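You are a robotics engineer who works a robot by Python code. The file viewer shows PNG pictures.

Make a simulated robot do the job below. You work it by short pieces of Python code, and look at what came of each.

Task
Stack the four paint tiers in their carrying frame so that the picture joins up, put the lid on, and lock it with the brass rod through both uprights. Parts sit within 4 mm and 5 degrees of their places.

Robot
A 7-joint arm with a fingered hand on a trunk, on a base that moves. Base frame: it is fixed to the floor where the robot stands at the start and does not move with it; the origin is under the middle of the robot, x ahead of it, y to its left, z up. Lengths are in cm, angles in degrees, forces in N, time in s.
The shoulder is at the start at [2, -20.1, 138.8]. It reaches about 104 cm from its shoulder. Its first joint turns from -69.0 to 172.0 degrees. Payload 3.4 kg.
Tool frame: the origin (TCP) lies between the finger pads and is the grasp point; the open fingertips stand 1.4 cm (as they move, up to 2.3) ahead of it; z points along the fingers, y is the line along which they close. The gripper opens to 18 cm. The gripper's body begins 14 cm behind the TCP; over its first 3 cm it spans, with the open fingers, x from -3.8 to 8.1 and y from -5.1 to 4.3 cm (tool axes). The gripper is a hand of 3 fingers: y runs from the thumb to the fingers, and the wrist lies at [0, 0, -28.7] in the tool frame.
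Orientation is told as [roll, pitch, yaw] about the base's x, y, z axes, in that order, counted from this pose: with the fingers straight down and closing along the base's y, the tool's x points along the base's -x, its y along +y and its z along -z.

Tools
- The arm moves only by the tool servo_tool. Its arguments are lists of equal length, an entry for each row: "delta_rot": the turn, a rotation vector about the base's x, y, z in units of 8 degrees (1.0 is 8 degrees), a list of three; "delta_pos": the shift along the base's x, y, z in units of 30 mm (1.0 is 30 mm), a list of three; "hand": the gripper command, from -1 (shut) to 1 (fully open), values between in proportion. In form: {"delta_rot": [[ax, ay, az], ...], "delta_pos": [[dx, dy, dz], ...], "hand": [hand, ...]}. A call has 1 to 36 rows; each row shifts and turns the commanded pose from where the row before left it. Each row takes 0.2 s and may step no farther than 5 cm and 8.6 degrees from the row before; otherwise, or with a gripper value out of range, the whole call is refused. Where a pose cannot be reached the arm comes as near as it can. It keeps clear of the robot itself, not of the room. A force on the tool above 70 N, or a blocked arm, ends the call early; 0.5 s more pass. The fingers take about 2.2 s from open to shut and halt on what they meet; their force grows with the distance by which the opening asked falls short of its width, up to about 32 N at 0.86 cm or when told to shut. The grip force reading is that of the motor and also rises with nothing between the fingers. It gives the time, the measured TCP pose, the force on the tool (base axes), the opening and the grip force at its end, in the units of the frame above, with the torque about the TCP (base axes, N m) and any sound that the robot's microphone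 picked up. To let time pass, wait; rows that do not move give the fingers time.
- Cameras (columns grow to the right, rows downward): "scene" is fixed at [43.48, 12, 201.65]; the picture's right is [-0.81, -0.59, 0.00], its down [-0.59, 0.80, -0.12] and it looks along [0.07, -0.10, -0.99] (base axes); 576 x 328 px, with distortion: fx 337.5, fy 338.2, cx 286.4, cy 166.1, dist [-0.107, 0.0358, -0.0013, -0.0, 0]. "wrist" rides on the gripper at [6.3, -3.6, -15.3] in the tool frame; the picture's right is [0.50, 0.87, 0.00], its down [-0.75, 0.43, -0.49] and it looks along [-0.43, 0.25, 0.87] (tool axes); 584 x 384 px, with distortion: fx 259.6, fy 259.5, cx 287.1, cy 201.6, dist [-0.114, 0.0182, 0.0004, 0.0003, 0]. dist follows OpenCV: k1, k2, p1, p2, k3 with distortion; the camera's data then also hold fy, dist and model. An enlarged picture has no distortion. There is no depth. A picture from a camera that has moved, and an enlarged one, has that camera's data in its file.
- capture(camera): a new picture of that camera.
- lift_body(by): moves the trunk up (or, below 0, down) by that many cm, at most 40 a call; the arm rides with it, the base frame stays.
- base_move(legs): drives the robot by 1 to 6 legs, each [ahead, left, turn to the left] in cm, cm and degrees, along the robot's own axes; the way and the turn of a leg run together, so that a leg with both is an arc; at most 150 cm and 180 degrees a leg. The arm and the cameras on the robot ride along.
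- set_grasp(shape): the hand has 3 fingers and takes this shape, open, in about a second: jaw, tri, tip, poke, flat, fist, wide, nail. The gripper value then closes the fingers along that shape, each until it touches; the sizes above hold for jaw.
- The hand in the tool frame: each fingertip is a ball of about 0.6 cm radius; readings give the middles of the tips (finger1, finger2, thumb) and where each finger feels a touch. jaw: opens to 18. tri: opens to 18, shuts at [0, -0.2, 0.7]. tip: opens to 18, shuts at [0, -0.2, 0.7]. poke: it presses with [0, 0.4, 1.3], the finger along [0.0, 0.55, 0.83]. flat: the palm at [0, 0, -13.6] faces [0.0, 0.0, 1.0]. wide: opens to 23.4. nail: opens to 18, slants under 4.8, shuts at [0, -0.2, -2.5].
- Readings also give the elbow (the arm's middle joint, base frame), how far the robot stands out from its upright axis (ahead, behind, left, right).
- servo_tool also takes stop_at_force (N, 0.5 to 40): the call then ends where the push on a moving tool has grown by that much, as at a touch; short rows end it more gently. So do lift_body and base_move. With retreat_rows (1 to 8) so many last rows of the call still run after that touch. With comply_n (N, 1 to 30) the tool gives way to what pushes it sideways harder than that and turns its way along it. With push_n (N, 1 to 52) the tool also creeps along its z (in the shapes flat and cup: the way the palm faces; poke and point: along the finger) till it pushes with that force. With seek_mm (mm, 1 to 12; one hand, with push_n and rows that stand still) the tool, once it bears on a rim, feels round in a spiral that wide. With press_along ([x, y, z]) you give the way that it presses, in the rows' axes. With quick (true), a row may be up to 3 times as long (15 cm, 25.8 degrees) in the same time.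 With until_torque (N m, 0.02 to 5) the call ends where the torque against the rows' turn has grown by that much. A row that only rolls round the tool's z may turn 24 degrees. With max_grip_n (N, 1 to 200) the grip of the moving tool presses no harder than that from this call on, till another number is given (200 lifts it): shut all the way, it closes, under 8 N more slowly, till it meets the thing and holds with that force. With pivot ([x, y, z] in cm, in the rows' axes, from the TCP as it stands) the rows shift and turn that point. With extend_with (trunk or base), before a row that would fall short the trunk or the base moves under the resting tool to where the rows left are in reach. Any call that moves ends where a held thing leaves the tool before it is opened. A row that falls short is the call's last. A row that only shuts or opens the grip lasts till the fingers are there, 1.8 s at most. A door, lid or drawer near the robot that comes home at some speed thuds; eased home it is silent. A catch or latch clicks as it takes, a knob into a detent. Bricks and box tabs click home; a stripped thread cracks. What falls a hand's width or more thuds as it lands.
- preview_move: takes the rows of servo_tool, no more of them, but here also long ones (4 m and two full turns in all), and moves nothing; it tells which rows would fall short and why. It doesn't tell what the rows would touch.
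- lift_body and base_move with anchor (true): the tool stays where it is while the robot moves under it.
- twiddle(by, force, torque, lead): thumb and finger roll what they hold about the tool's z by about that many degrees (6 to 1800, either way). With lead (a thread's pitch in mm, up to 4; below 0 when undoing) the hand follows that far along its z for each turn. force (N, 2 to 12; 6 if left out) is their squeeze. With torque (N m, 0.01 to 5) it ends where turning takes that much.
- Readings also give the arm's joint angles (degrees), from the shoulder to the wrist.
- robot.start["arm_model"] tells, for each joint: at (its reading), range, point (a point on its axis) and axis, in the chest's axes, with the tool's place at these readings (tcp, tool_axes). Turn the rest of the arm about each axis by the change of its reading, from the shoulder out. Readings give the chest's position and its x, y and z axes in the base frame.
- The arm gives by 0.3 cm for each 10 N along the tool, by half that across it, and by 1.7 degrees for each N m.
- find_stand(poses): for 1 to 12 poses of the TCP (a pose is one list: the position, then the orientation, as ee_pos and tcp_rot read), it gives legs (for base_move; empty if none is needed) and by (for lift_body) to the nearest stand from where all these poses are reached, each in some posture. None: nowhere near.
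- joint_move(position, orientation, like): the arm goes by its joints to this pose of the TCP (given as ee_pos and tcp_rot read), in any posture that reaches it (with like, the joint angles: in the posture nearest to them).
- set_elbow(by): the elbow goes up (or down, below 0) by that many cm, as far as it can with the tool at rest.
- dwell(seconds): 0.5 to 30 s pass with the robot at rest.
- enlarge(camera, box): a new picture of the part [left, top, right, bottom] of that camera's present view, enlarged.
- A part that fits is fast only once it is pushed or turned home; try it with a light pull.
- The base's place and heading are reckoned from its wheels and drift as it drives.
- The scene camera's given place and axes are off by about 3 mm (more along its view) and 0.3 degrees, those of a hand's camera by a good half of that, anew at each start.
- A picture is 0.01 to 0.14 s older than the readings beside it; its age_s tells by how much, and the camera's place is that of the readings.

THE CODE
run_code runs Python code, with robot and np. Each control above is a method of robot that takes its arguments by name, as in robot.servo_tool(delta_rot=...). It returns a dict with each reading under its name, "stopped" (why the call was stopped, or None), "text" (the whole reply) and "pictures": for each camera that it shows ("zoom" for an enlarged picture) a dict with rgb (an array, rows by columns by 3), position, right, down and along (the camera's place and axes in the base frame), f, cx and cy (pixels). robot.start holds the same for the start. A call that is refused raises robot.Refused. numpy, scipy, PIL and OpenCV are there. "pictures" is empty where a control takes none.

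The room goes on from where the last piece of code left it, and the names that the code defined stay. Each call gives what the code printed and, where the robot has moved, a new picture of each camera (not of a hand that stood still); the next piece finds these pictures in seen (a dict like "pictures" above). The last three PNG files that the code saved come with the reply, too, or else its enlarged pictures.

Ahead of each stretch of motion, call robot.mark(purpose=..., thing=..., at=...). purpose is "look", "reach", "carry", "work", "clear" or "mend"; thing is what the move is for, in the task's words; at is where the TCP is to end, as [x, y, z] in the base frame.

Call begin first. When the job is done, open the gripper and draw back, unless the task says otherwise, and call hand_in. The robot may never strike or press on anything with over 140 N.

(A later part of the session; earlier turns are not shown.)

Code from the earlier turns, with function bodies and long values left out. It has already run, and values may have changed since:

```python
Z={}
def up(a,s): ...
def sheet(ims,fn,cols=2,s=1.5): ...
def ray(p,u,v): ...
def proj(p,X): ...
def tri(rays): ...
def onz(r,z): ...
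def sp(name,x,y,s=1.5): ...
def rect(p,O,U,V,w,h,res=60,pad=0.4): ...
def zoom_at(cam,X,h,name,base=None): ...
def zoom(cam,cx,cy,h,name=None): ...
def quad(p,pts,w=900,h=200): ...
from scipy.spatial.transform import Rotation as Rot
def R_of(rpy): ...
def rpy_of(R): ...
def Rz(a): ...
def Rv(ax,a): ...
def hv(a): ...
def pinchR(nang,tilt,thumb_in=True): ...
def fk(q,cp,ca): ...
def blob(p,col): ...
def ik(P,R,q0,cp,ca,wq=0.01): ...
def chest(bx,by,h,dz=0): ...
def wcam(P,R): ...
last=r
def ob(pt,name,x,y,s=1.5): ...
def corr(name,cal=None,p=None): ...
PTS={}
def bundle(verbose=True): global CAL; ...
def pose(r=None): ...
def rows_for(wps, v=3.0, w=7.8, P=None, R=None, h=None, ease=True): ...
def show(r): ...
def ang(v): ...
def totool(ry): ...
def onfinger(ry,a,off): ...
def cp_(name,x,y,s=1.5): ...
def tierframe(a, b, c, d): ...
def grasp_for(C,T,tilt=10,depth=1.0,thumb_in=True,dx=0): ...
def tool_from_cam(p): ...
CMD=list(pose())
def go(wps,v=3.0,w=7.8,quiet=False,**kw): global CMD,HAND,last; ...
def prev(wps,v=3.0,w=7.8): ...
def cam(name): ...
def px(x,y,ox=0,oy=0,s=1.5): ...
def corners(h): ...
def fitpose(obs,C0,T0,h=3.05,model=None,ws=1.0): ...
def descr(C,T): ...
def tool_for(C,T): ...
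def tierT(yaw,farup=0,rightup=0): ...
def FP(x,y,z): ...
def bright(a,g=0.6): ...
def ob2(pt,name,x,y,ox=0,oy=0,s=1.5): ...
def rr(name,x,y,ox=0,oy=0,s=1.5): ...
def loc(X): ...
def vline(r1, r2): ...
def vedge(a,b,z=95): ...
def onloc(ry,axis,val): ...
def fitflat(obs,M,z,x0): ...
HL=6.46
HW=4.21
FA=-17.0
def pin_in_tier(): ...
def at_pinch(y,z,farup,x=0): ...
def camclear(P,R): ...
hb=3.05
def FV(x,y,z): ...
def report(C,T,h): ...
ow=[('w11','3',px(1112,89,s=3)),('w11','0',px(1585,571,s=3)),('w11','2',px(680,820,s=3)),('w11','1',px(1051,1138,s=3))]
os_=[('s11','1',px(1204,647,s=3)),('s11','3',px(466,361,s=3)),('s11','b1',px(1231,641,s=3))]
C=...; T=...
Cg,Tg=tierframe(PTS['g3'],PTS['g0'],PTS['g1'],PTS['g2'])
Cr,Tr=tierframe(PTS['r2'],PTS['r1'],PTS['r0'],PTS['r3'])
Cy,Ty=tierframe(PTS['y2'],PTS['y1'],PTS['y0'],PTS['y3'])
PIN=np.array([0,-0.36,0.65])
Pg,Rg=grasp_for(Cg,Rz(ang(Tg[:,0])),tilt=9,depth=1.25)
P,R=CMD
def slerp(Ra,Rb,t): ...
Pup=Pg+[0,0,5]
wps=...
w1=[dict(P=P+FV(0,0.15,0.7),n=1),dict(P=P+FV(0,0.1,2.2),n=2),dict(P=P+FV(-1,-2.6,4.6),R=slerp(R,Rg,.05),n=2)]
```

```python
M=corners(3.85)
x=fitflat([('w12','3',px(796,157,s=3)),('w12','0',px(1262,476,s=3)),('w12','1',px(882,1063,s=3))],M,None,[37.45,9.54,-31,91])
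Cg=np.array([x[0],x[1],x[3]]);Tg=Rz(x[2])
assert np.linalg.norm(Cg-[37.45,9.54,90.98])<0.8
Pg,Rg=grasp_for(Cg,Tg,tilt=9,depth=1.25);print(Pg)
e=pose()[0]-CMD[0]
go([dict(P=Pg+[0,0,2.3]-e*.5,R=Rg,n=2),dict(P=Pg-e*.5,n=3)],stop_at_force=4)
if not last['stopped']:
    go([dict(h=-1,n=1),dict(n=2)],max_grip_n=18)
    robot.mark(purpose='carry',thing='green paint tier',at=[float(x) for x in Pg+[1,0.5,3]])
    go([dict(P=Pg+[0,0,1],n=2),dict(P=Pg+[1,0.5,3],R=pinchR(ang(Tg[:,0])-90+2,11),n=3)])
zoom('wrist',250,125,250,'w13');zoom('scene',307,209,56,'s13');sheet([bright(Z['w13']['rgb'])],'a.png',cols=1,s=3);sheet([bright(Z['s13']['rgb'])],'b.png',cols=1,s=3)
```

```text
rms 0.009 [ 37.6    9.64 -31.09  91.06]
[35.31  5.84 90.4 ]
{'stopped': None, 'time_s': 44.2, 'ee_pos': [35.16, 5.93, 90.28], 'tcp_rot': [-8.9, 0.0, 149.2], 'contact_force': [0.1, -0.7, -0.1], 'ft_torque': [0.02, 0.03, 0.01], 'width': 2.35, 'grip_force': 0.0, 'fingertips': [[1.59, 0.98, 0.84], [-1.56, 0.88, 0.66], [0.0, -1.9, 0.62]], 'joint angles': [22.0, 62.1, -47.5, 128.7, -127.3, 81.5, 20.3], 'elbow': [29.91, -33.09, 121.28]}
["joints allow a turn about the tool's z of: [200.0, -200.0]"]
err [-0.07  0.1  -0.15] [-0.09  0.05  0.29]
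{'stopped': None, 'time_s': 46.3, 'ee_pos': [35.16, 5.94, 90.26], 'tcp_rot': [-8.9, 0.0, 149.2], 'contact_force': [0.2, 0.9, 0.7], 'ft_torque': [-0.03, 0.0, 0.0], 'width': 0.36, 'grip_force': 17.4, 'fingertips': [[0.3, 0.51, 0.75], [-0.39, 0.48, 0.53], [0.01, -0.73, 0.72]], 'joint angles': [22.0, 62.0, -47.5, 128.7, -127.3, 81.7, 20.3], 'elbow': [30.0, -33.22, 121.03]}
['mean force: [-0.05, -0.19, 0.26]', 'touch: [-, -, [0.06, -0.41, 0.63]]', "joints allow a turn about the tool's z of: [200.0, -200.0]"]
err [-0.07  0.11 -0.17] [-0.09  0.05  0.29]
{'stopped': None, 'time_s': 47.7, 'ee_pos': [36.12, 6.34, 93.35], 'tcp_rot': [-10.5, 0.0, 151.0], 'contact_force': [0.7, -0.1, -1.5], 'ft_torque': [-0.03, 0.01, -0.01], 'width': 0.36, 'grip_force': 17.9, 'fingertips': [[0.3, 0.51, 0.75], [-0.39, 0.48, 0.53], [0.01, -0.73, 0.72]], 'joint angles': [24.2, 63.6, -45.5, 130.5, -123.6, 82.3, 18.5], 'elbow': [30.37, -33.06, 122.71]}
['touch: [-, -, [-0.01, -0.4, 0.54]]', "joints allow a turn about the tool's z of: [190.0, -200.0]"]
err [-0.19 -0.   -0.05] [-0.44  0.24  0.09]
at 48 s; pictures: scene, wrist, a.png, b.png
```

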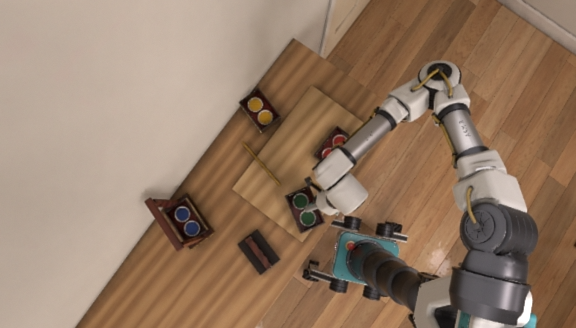

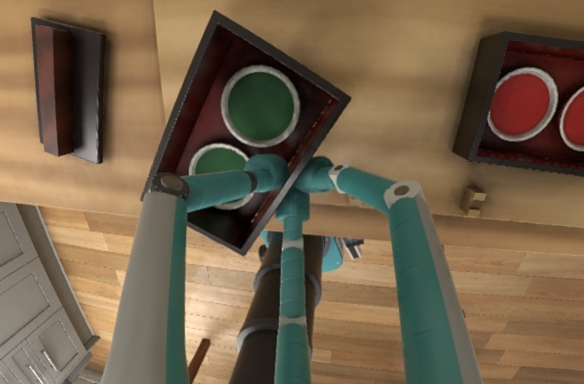

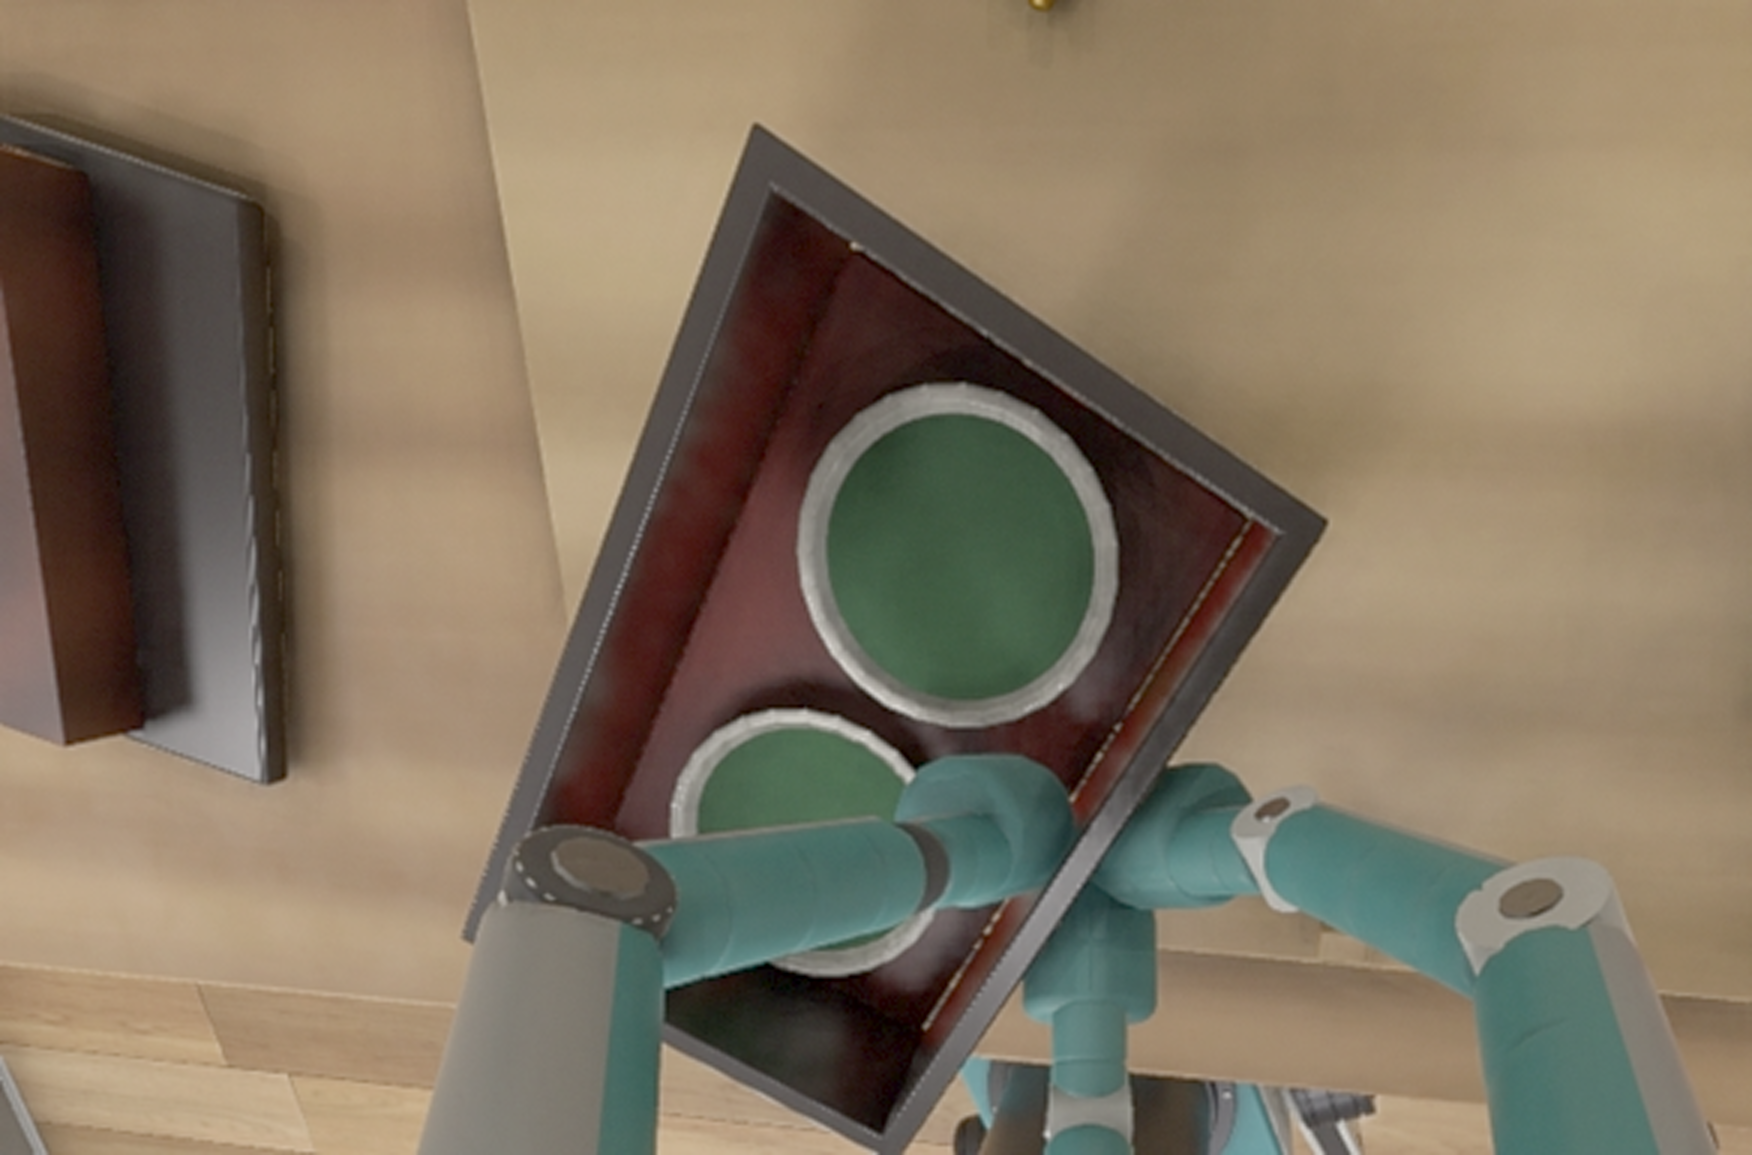

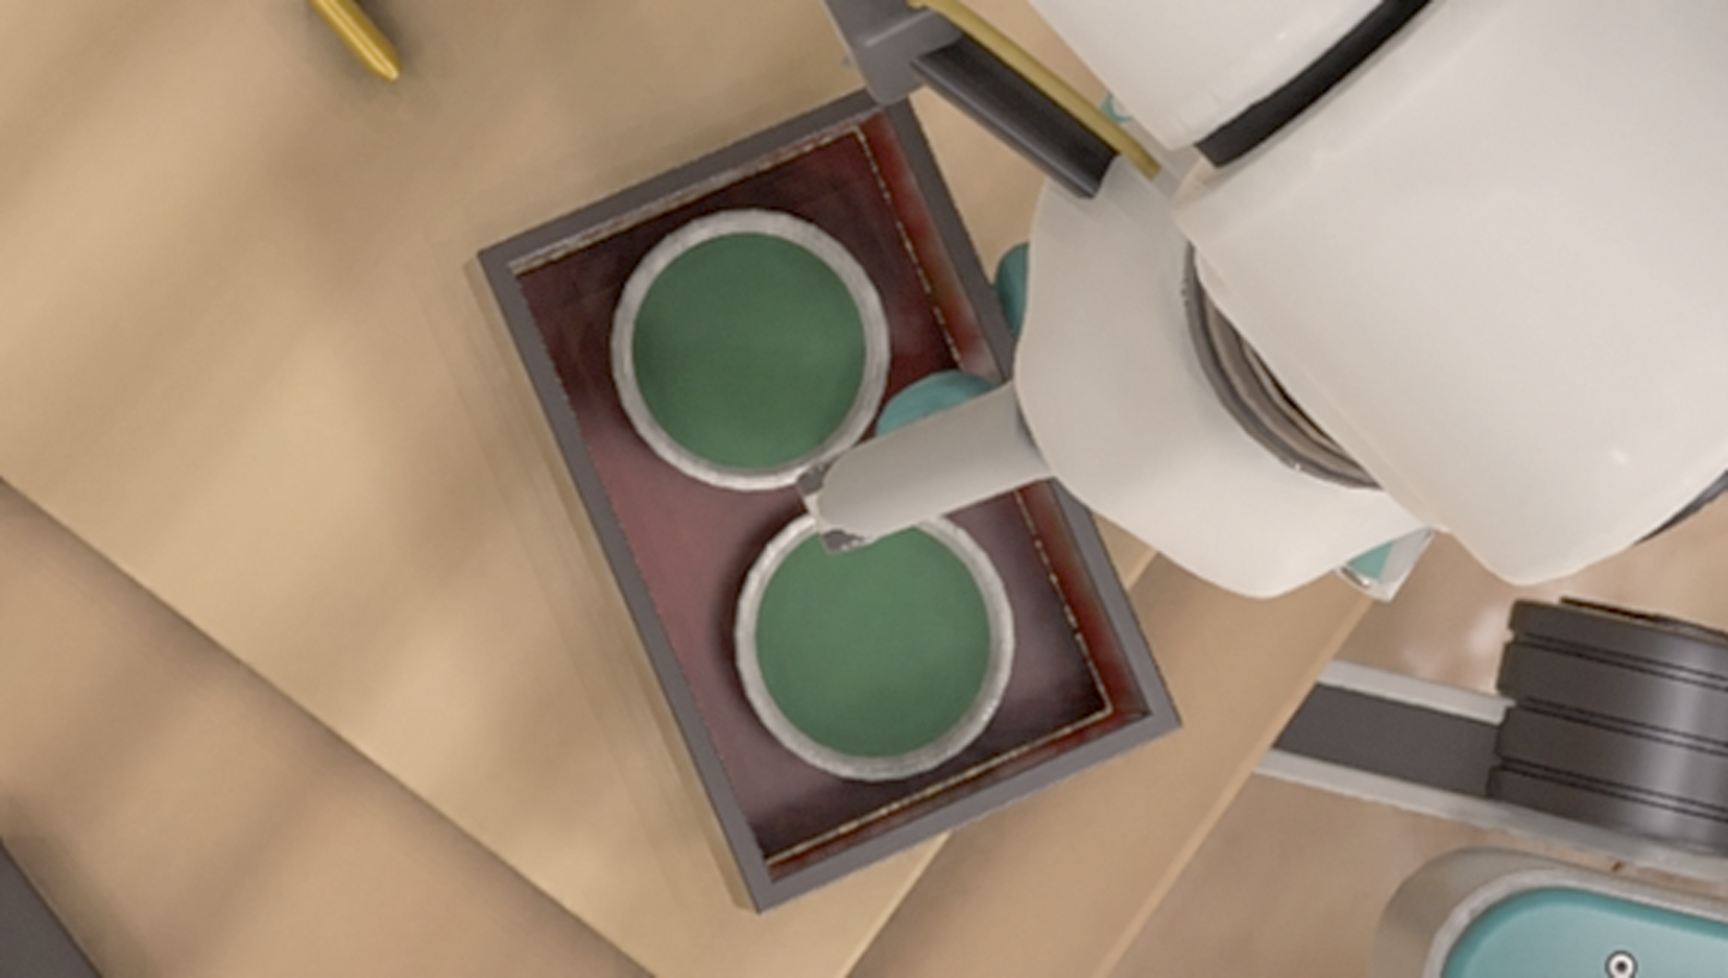

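```python
hg=3.85
ow=[('w13','3',px(754,120,s=3)),('w13','0',px(1330,521,s=3)),('w13','2',px(461,938,s=3))]
os_=[('s13','3',px(477,254,s=3)),('s13','2',px(758,913,s=3)),('s13','1',px(1183,722,s=3))]
P,R=pose()
Mi=corners(hg);w_=0.46
Mi.update({'i0':[HL-w_,-HW+w_,0],'i1':[-HL+w_,-HW+w_,0],'i2':[-HL+w_,HW-w_,0],'i3':[HL-w_,HW-w_,0]})
ow+=[('w13','i1',px(884,1138,s=3)),('w13','i3',px(770,183,s=3)),('w13','i0',px(1284,533,s=3))]
for o in(ow,ow+os_):
    C,T=fitpose(o,Cg+[1,.5,3],Tg,model=Mi);print(descr(C,T),R.T@(C-P),T.T@(P+R@PIN-C))
```

```text
fit rms 0.019 max 0.034
C [38.18 10.16 94.66] yaw -29.6  far-up 4.8  right-up 0.2 [-0.05 -4.51 -0.5 ] [ 0.09 -4.01 -1.55]
fit rms 0.09 max 0.193
C [38.19 10.07 94.72] yaw -29.5  far-up 5.4  right-up 0.2 [ 0.   -4.44 -0.57] [ 0.02 -3.96 -1.58]
at 48 s; pictures: none, as the robot has not moved
```

```python
Cw,Tw=fitpose(ow,C,T,model=Mi)
HELD=(R.T@((Cw*2+C)/3-P),R.T@Tw)
def at_edge(x,y,z,farup,h):
    T=tierT(FA,farup);return tool_for(FP(x,y,z)-T@[0,-HW,-h],T)
Pf,Rf=at_edge(0.03,-4.16,3.33,5,hg);print(Pf,rpy_of(Rf),camclear(Pf,Rf))
P1,R1=at_edge(0.03,-10.9,4.45,5,hg)
R=CMD[1]
wps=[dict(P=[41,8,95.2],R=slerp(R,R1,.2),n=3),dict(P=P1+FV(-3,-7,1),R=slerp(R,R1,.85),n=8),dict(P=P1+FV(-.3,-2.5,.3),R=R1,n=3),dict(P=P1,n=3)]
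robot.mark(purpose='carry',thing='green paint tier onto the blue one',at=[float(x) for x in Pf])
go(wps)
def look(k,sc=(192,218,58),wc=(235,135,270)):
    zoom('wrist',*wc,'w%d'%k);zoom('scene',*sc,'s%d'%k);sheet([bright(Z['w%d'%k]['rgb'])],'a.png',cols=1,s=3);sheet([bright(Z['s%d'%k]['rgb'])],'b.png',cols=1,s=3)
look(14)
```

```text
fit rms 0.019 max 0.034
[65.64 32.44 93.64] [-10.68  -0.24 163.6 ] [ 6.97 -3.71 22.8 ]
{'stopped': None, 'time_s': 51.5, 'ee_pos': [63.56, 26.05, 94.82], 'tcp_rot': [-10.5, -0.2, 163.9], 'contact_force': [-0.4, 0.0, -1.7], 'ft_torque': [-0.09, 0.03, 0.0], 'width': 0.35, 'grip_force': 18.5, 'fingertips': [[0.3, 0.51, 0.75], [-0.39, 0.48, 0.53], [0.01, -0.73, 0.72]], 'joint angles': [56.2, 27.2, -49.8, 66.0, -122.4, 86.8, -23.8], 'elbow': [41.97, -8.41, 120.95]}
['touch: [-, -, [-0.07, -0.38, 0.57]]', "joints allow a turn about the tool's z of: [210.0, -150.0]"]
err [-0.11  0.06  0.06] [-0.19  0.01  0.3 ]
at 51 s; pictures: scene, wrist, a.png, b.png
```

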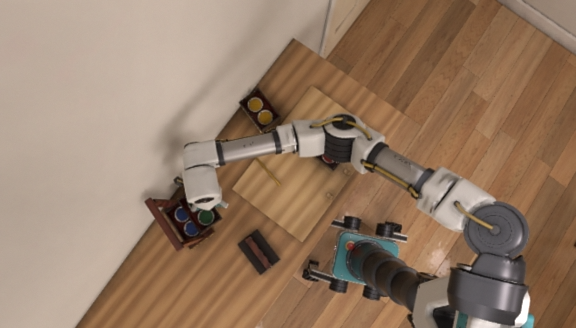

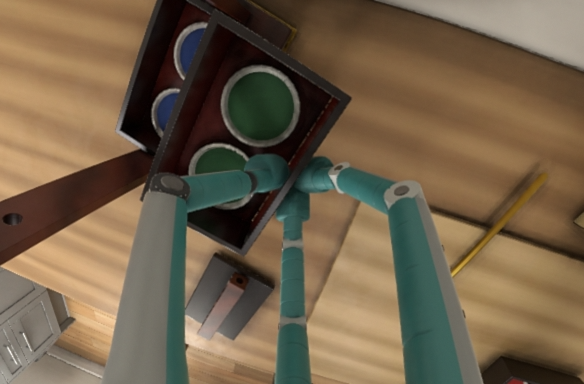

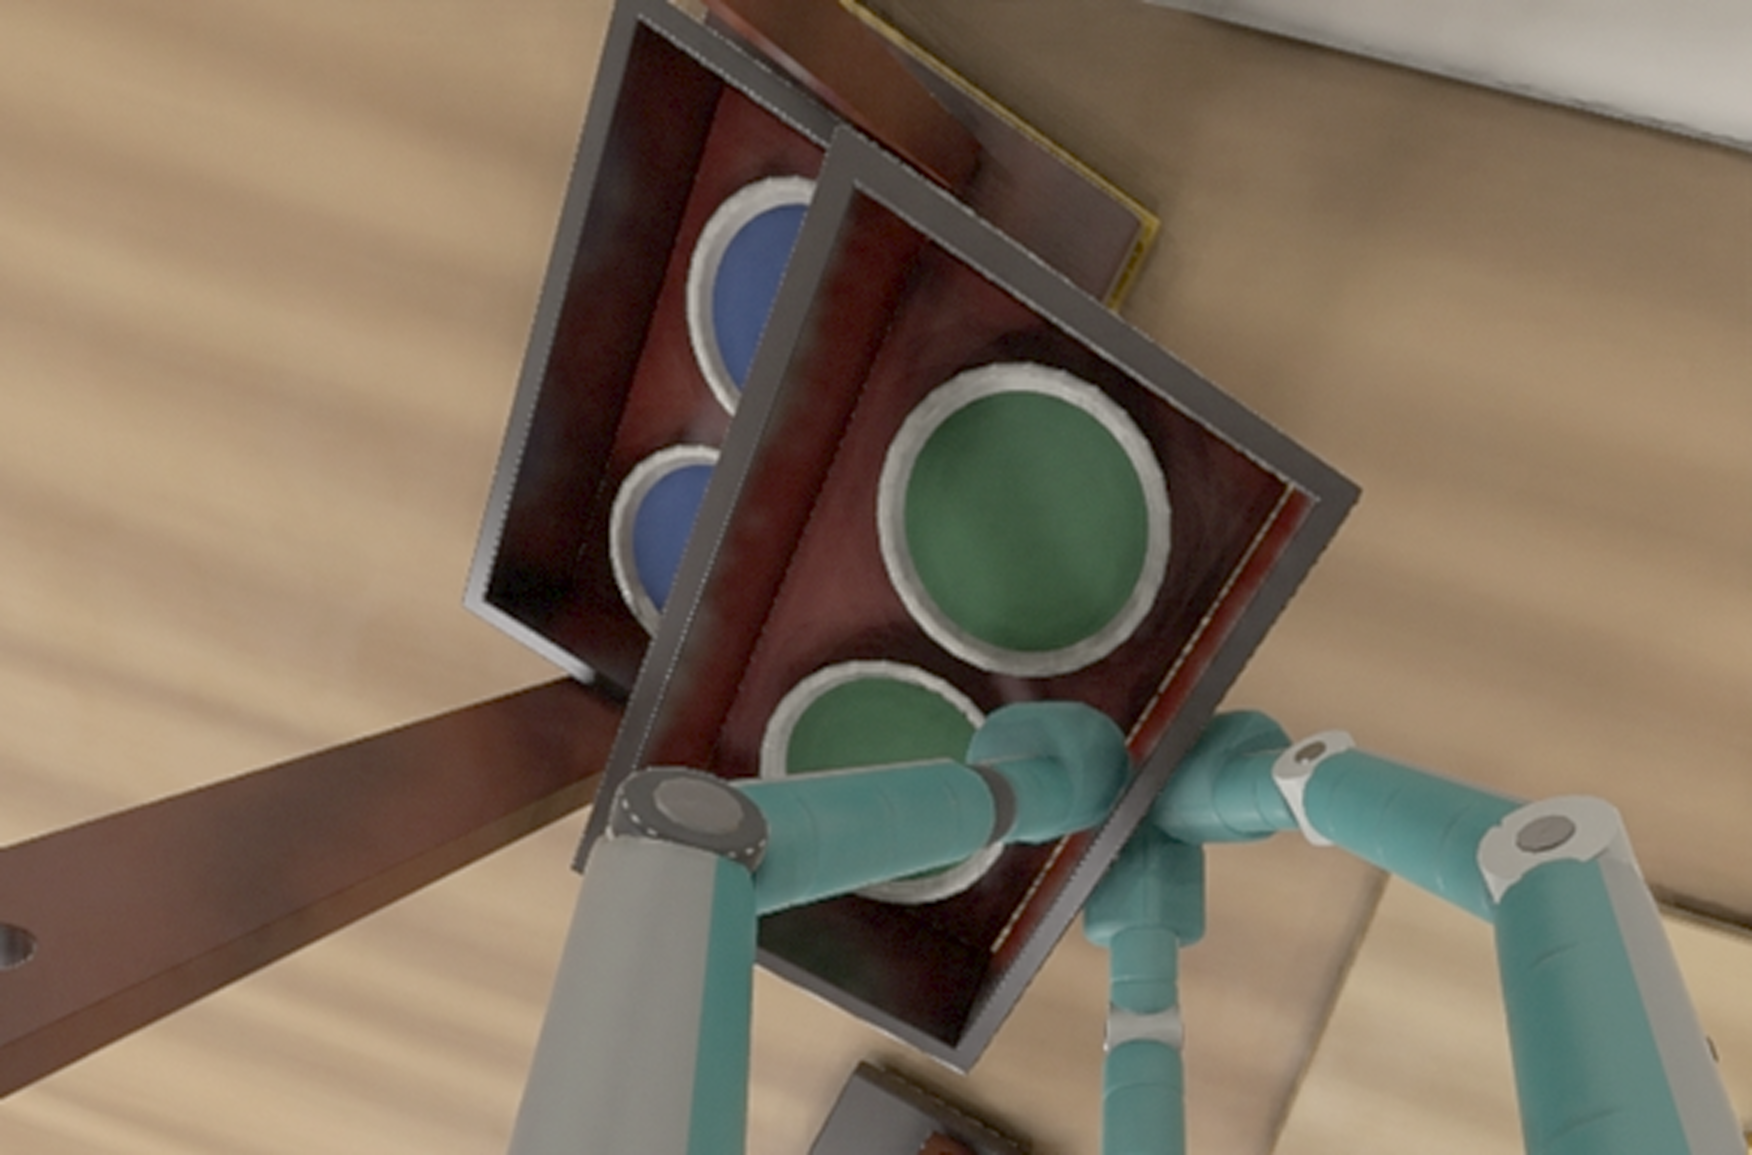

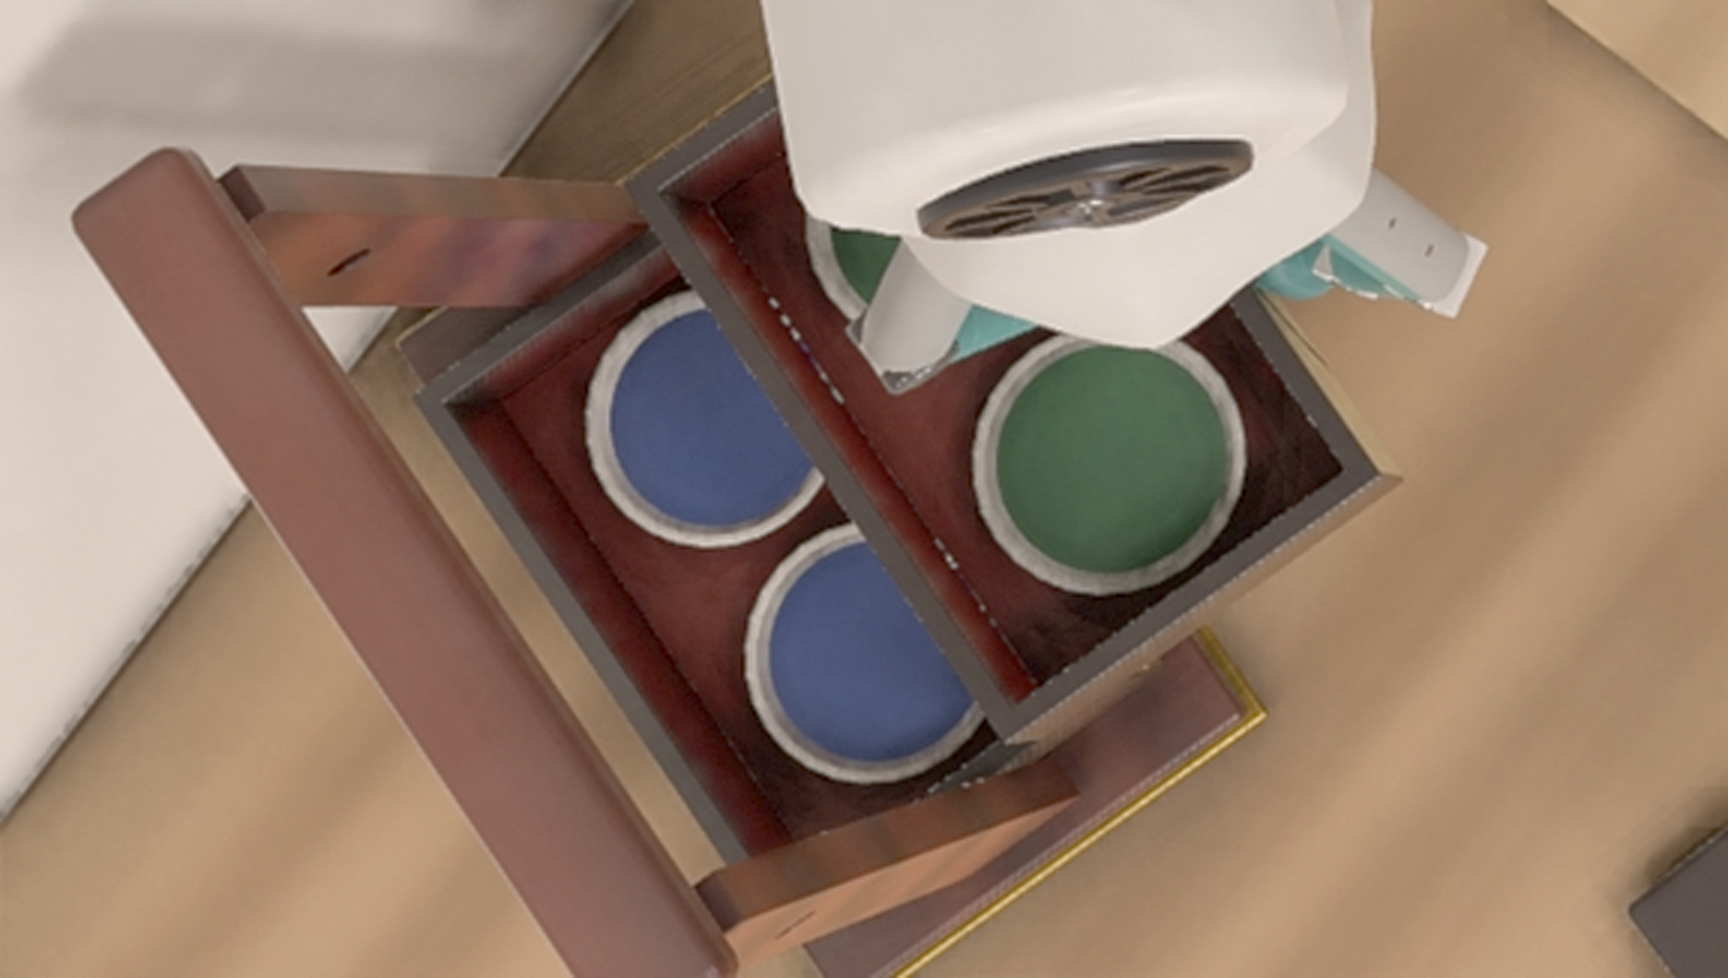

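```python
def W(k,d): return [('w%d'%k,n,px(*xy,s=3)) for n,xy in d.items()]
def Sx(k,d): return [('s%d'%k,n,px(*xy,s=3)) for n,xy in d.items()]
ow=W(14,{'3':(836,120),'0':(1364,490),'1':(966,1075),'2':(571,868)})
P,R=pose();C,T=fitpose(ow,P+R@HELD[0],R@HELD[1],h=hg);report(C,T,hg)
print('pred',loc(P+R@HELD[0]))
zt=3.35
print('blue by wrist: 2',onloc(rr('w14',462,603,s=3),2,zt),'i2',onloc(rr('w14',482,599,s=3),2,zt),'i3',onloc(rr('w14',637,14,s=3),2,zt),'edge',onloc(rr('w14',690,8,s=3),2,zt),onloc(rr('w14',825,106,s=3),2,zt))
z3=loc(C+T@[HL,HW,0])[2];z1=loc(C+T@[-HL,-HW,0])[2]
print('scene green',onloc(rr('s14',625,181,s=3),2,z3),onloc(rr('s14',1004,740,s=3),2,z3),onloc(rr('s14',1381,474,s=3),2,z1),'blue3',onloc(rr('s14',413,398,s=3),2,zt))
print('wrist green',loc(C+T@[HL,HW,0]),loc(C+T@[-HL,HW,0]),loc(C+T@[-HL,-HW,0]))
print('upright near edge',onloc(rr('w14',0,1038,s=3),0,-6.63),onloc(rr('w14',600,770,s=3),0,-6.63))
```

```text
fit rms 0.005 max 0.01
C [64.82 29.98 96.11] yaw -16.8  far-up 5.0  right-up 0.3 | frame [ 0.04 -7.2   8.66]
  bottom corners [[-6.39, -11.08, 4.43], [6.53, -11.04, 4.49], [6.5, -2.65, 5.22], [-6.42, -2.69, 5.16]]
pred [-0.12 -7.01  8.7 ]
blue by wrist: 2 [-6.32  4.25  3.35] i2 [-5.94  3.83  3.35] i3 [6.12 3.83 3.35] edge [6.69 2.96 3.35] [6.65 0.19 3.35]
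scene green [ 6.31 -3.16  9.06] [-6.54 -3.14  9.06] [ -6.55 -11.53   8.26] blue3 [6.4  4.11 3.35]
wrist green [ 6.48 -2.99  9.06] [-6.44 -3.03  9.  ] [ -6.41 -11.42   8.26]
upright near edge [-6.63 -1.17 16.21] [-6.63 -1.21  5.66]
at 51 s; pictures: none, as the robot has not moved
```

```python
HELD=(R.T@(C-P),R.T@T)
e=P-CMD[0];print(e)
Pb,Rb=at_edge(0.04,-4.17,4.2,5,hg);Pc,Rc=at_edge(0.04,-4.17,3.25,5,hg)
go([dict(P=Pb-e*.5,R=Rb,n=12)],stop_at_force=3.5)
if not last['stopped']:
    P,R=pose();e=P-CMD[0];report(P+R@HELD[0],R@HELD[1],hg)
    go([dict(P=Pc-e*[1,1,0],R=Rc,n=5)],stop_at_force=2.5)
    P,R=pose();report(P+R@HELD[0],R@HELD[1],hg)
look(15,sc=(188,220,56))
```

```text
[-0.11  0.06  0.06]
{'stopped': "stopped in row 5: the force on the tool changed by as much as was asked; the commanded pose now lies on the row's line, as far along as the tool got", 'time_s': 53.2, 'ee_pos': [64.11, 27.76, 94.87], 'tcp_rot': [-10.6, -0.1, 163.9], 'contact_force': [0.9, -0.8, -1.2], 'ft_torque': [-0.08, 0.01, 0.0], 'width': 0.33, 'grip_force': 18.5, 'fingertips': [[0.37, 0.51, 0.76], [-0.37, 0.61, 0.58], [0.01, -0.73, 0.72]], 'joint angles': [57.7, 24.6, -50.3, 62.4, -123.0, 86.1, -24.4], 'elbow': [42.16, -6.73, 121.09]}
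['touch: [-, -, [0.02, -0.39, 0.51]]', "joints allow a turn about the tool's z of: [210.0, -150.0]", "stopped in row 5: the force on the tool changed by as much as was asked; the commanded pose now lies on the row's line, as far along as the tool got"]
err [0. 0. 0.] [0. 0. 0.]
at 53 s; pictures: scene, wrist, a.png, b.png
```

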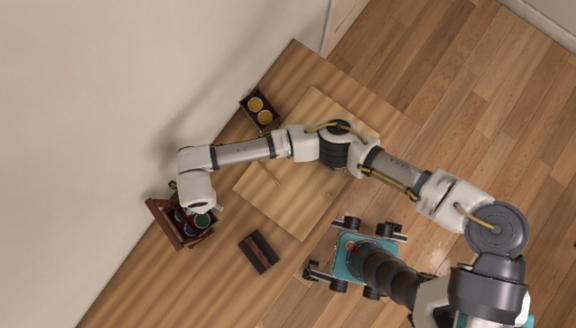

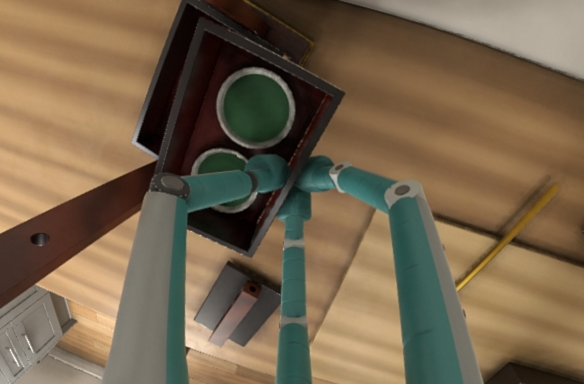

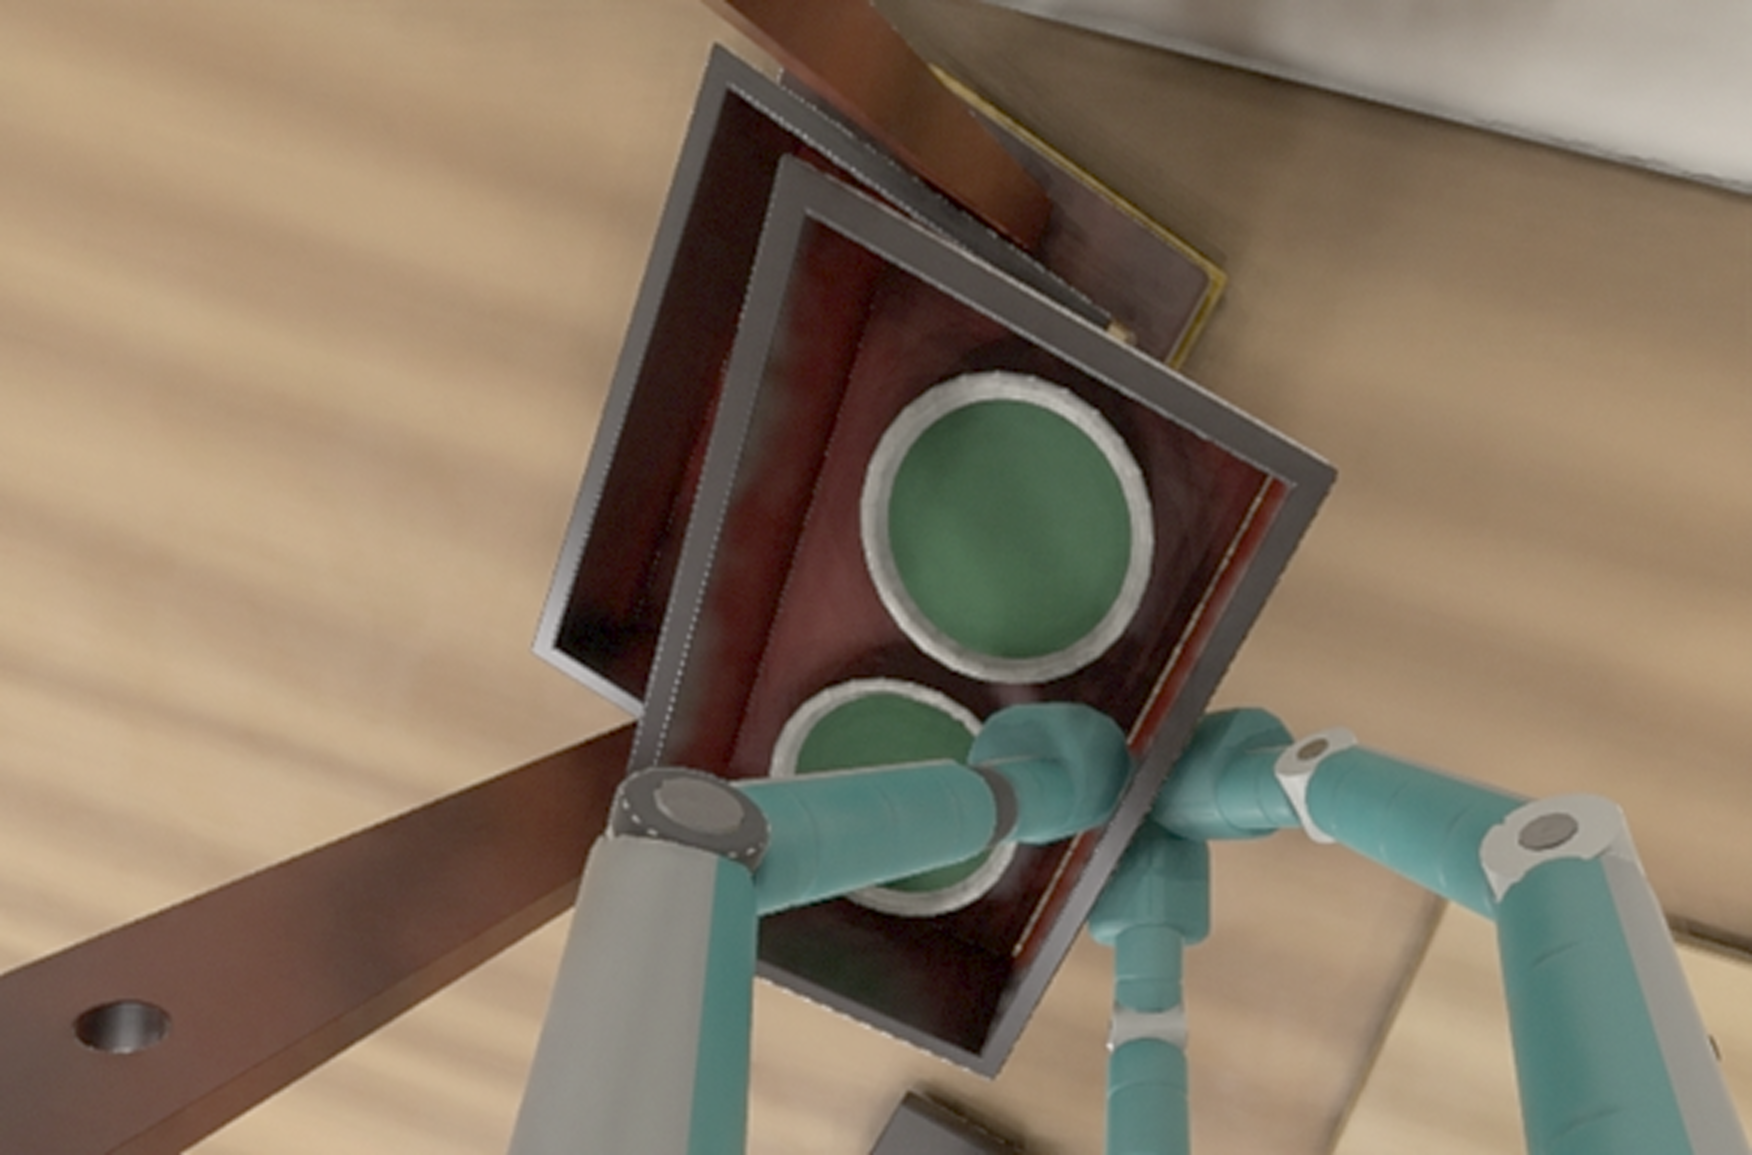

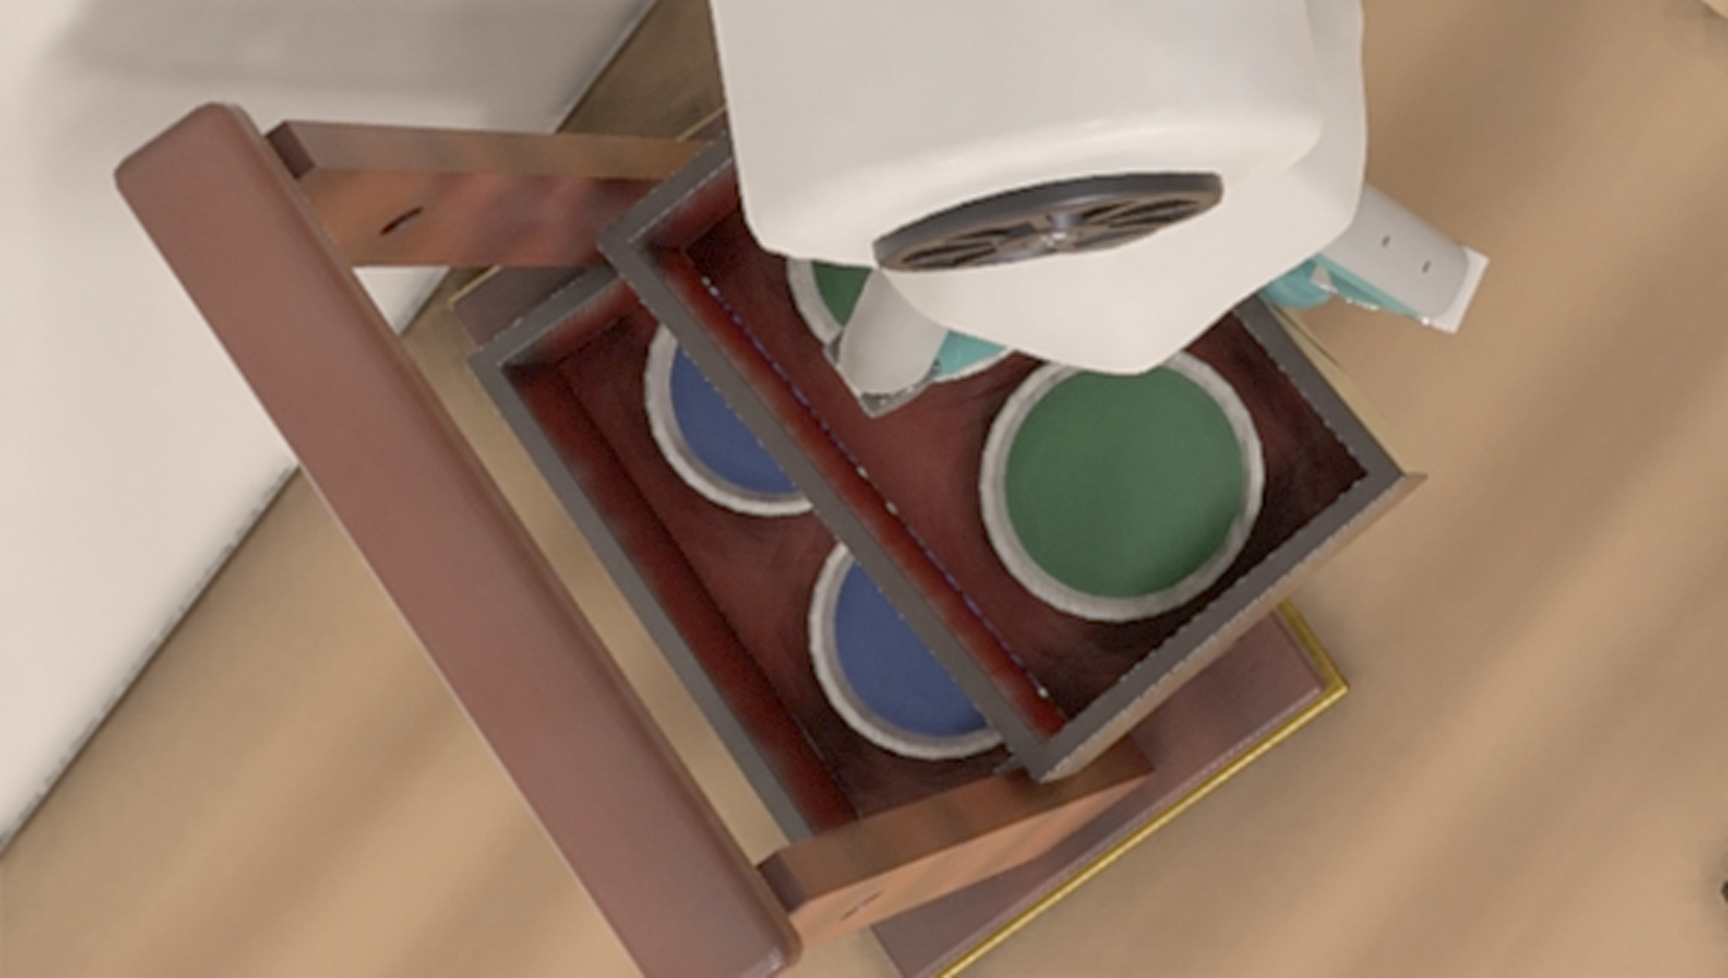

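```python
ow=W(15,{'3':(784,149),'0':(1339,469),'1':(993,1080),'i3':(804,207),'i0':(1297,483),'i1':(983,1055)})
P,R=pose();C,T=fitpose(ow,P+R@HELD[0],R@HELD[1],model=Mi);report(C,T,hg)
ob_=W(15,{'3':(715,41),'2':(530,652),'0':(1109,324),'i2':(551,647),'i3':(727,86)})
x=fitflat(ob_,Mi,None,[67,37,-17,90.8]);print('blue',loc([x[0],x[1],x[3]]))
osx=Sx(15,{'3':(597,243),'2':(1039,783),'1':(1404,475)})
z3=loc(C+T@[HL,HW,0])[2];z2=loc(C+T@[-HL,HW,0])[2];z1=loc(C+T@[-HL,-HW,0])[2]
print('scene green',onloc(rr('s15',597,243,s=3),2,z3),onloc(rr('s15',1039,783,s=3),2,z2),onloc(rr('s15',1404,475,s=3),2,z1))
print('wrist green',loc(C+T@[HL,HW,0]),loc(C+T@[-HL,HW,0]),loc(C+T@[-HL,-HW,0]))
print('hand',loc(P),'cam',loc(cam('w15')['position']))
zoom('wrist',245,40,80,'w15a');zoom('wrist',150,160,64,'w15b');zoom('wrist',60,240,100,'w15c')
sheet([bright(Z[k]['rgb']) for k in['w15a','w15b','w15c']],'a.png')
```

```text
fit rms 0.017 max 0.03
C [65.17 31.62 96.04] yaw -12.4  far-up 6.6  right-up 1.3 | frame [-0.11 -5.53  8.59]
  bottom corners [[-6.15, -9.77, 4.14], [6.73, -8.73, 4.43], [6.03, -0.39, 5.4], [-6.84, -1.43, 5.11]]
rms 0.026 [ 67.    36.77 -17.28  90.81]
blue [ 0.14 -0.07  3.36]
scene green [ 5.62 -0.82  9.23] [-7.14 -1.86  8.93] [ -6.39 -10.18   7.96]
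wrist green [ 5.98 -0.84  9.23] [-6.89 -1.88  8.93] [ -6.2  -10.22   7.96]
hand [ 0.01 -9.53  7.42] cam [ 6.36 -8.51 23.21]
at 53 s; pictures: a.png
```

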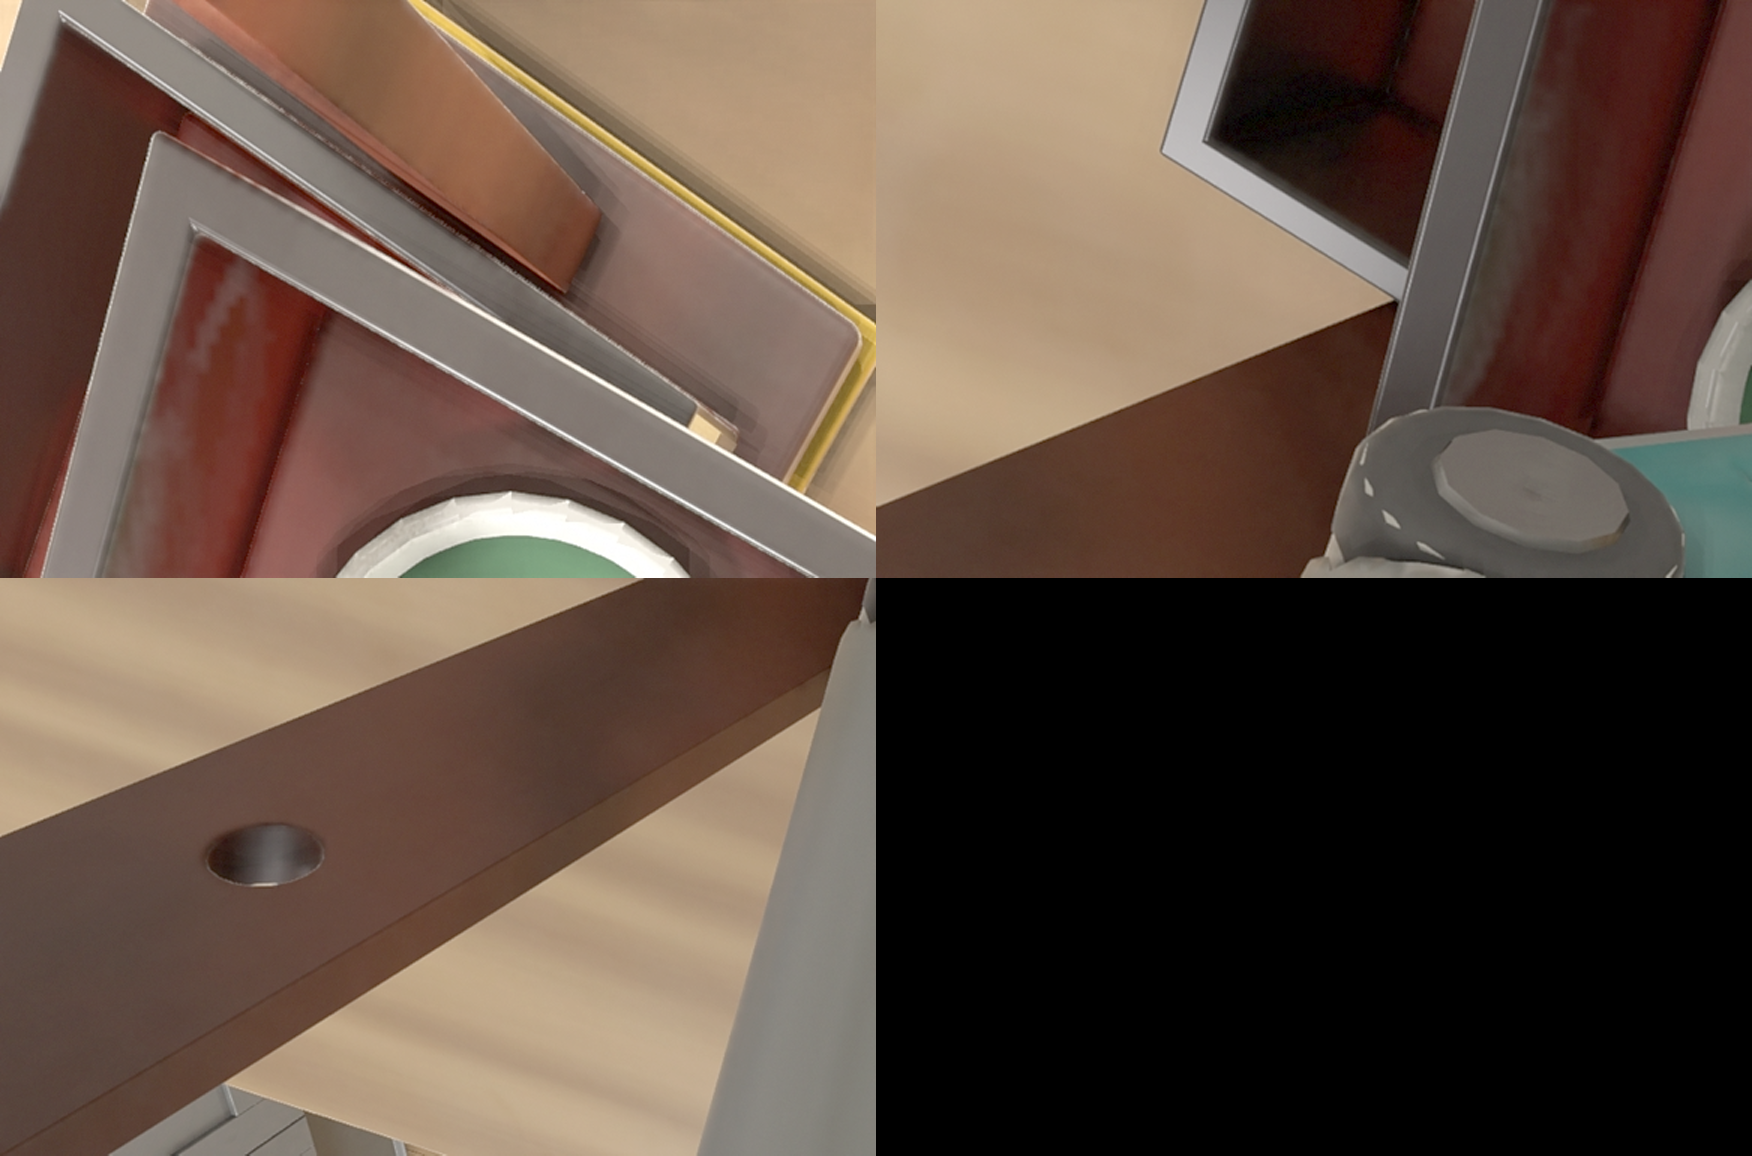

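```python
for nm,xy,z in [('upright in bottom',(566,293),-0.35),('upright out bottom',(601,209),-0.35),('blue corner0 top',(697,404),3.35),('blue edge',(350,161),3.35),('blue edge',(170,46),3.35),('rim B',(738,431),0.3),('plate corner',(863,333),-.35)]:
    print(nm,onloc(rr('w15a',*xy),2,z))
for nm,xy in [('near edge',(2,1147)),('near edge',(825,668)),('far edge',(2,836)),('far edge',(640,579)),('hole',(263,854)),('hole l',(203,860)),('hole r',(324,850))]:
    print(nm,onloc(rr('w15c',*xy,oy=578),0,-6.5),onloc(rr('w15c',*xy,oy=578),0,-6.65))
print(onloc(rr('w15b',1160,151,876),2,3.35))
```

```text
upright in bottom [ 6.88 -1.38 -0.35]
upright out bottom [ 7.91 -1.33 -0.35]
blue corner0 top [ 6.64 -4.33  3.35]
blue edge [6.64 0.22 3.35]
blue edge [6.55 2.46 3.35]
rim B [ 6.7  -4.31  0.3 ]
plate corner [ 8.48 -5.01 -0.35]
near edge [-6.5  -1.38 18.35] [-6.65 -1.3  18.3 ]
near edge [-6.5  -1.38  8.77] [-6.65 -1.3   8.6 ]
far edge [-6.5   1.37 16.38] [-6.65  1.48 16.3 ]
far edge [-6.5   1.42  9.17] [-6.65  1.53  9.01]
hole [-6.5  -0.01 15.37] [-6.65  0.09 15.28]
hole l [-6.5   0.22 15.71] [-6.65  0.32 15.62]
hole r [-6.5  -0.29 15.03] [-6.65 -0.19 14.94]
[-6.26  4.11  3.35]
at 53 s; pictures: none, as the robot has not moved
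```

```python
HELD=(R.T@(C-P),R.T@T)
P1,R1=at_edge(0.19,-10.7,4.4,5.5,hg);print(loc(P1)-loc(P),rpy_of(R1))
robot.mark(purpose='mend',thing='green paint tier (square it after its corner touched the upright)',at=[float(x) for x in P1])
go([dict(P=P+FV(0.05,-0.8,0.05),R=slerp(R,R1,.35),n=2),dict(P=P1,R=R1,n=3)])
look(16,sc=(188,220,56))
```

```text
[-0.05 -1.37  0.13] [ -9.39  -1.34 159.27]
{'stopped': None, 'time_s': 54.8, 'ee_pos': [63.56, 26.48, 94.81], 'tcp_rot': [-9.3, -1.7, 159.5], 'contact_force': [-0.3, 0.6, -1.8], 'ft_torque': [-0.05, 0.04, 0.02], 'width': 0.33, 'grip_force': 18.0, 'fingertips': [[0.37, 0.51, 0.76], [-0.37, 0.61, 0.58], [0.01, -0.73, 0.72]], 'joint angles': [57.2, 25.6, -49.9, 63.4, -122.5, 87.8, -20.0], 'elbow': [42.21, -7.62, 121.51]}
['touch: [-, -, [-0.06, -0.41, 0.63]]', "joints allow a turn about the tool's z of: [210.0, -150.0]"]
err [-0.1   0.01 -0.19] [0.04 0.37 0.23]
at 55 s; pictures: scene, wrist, a.png, b.png
```

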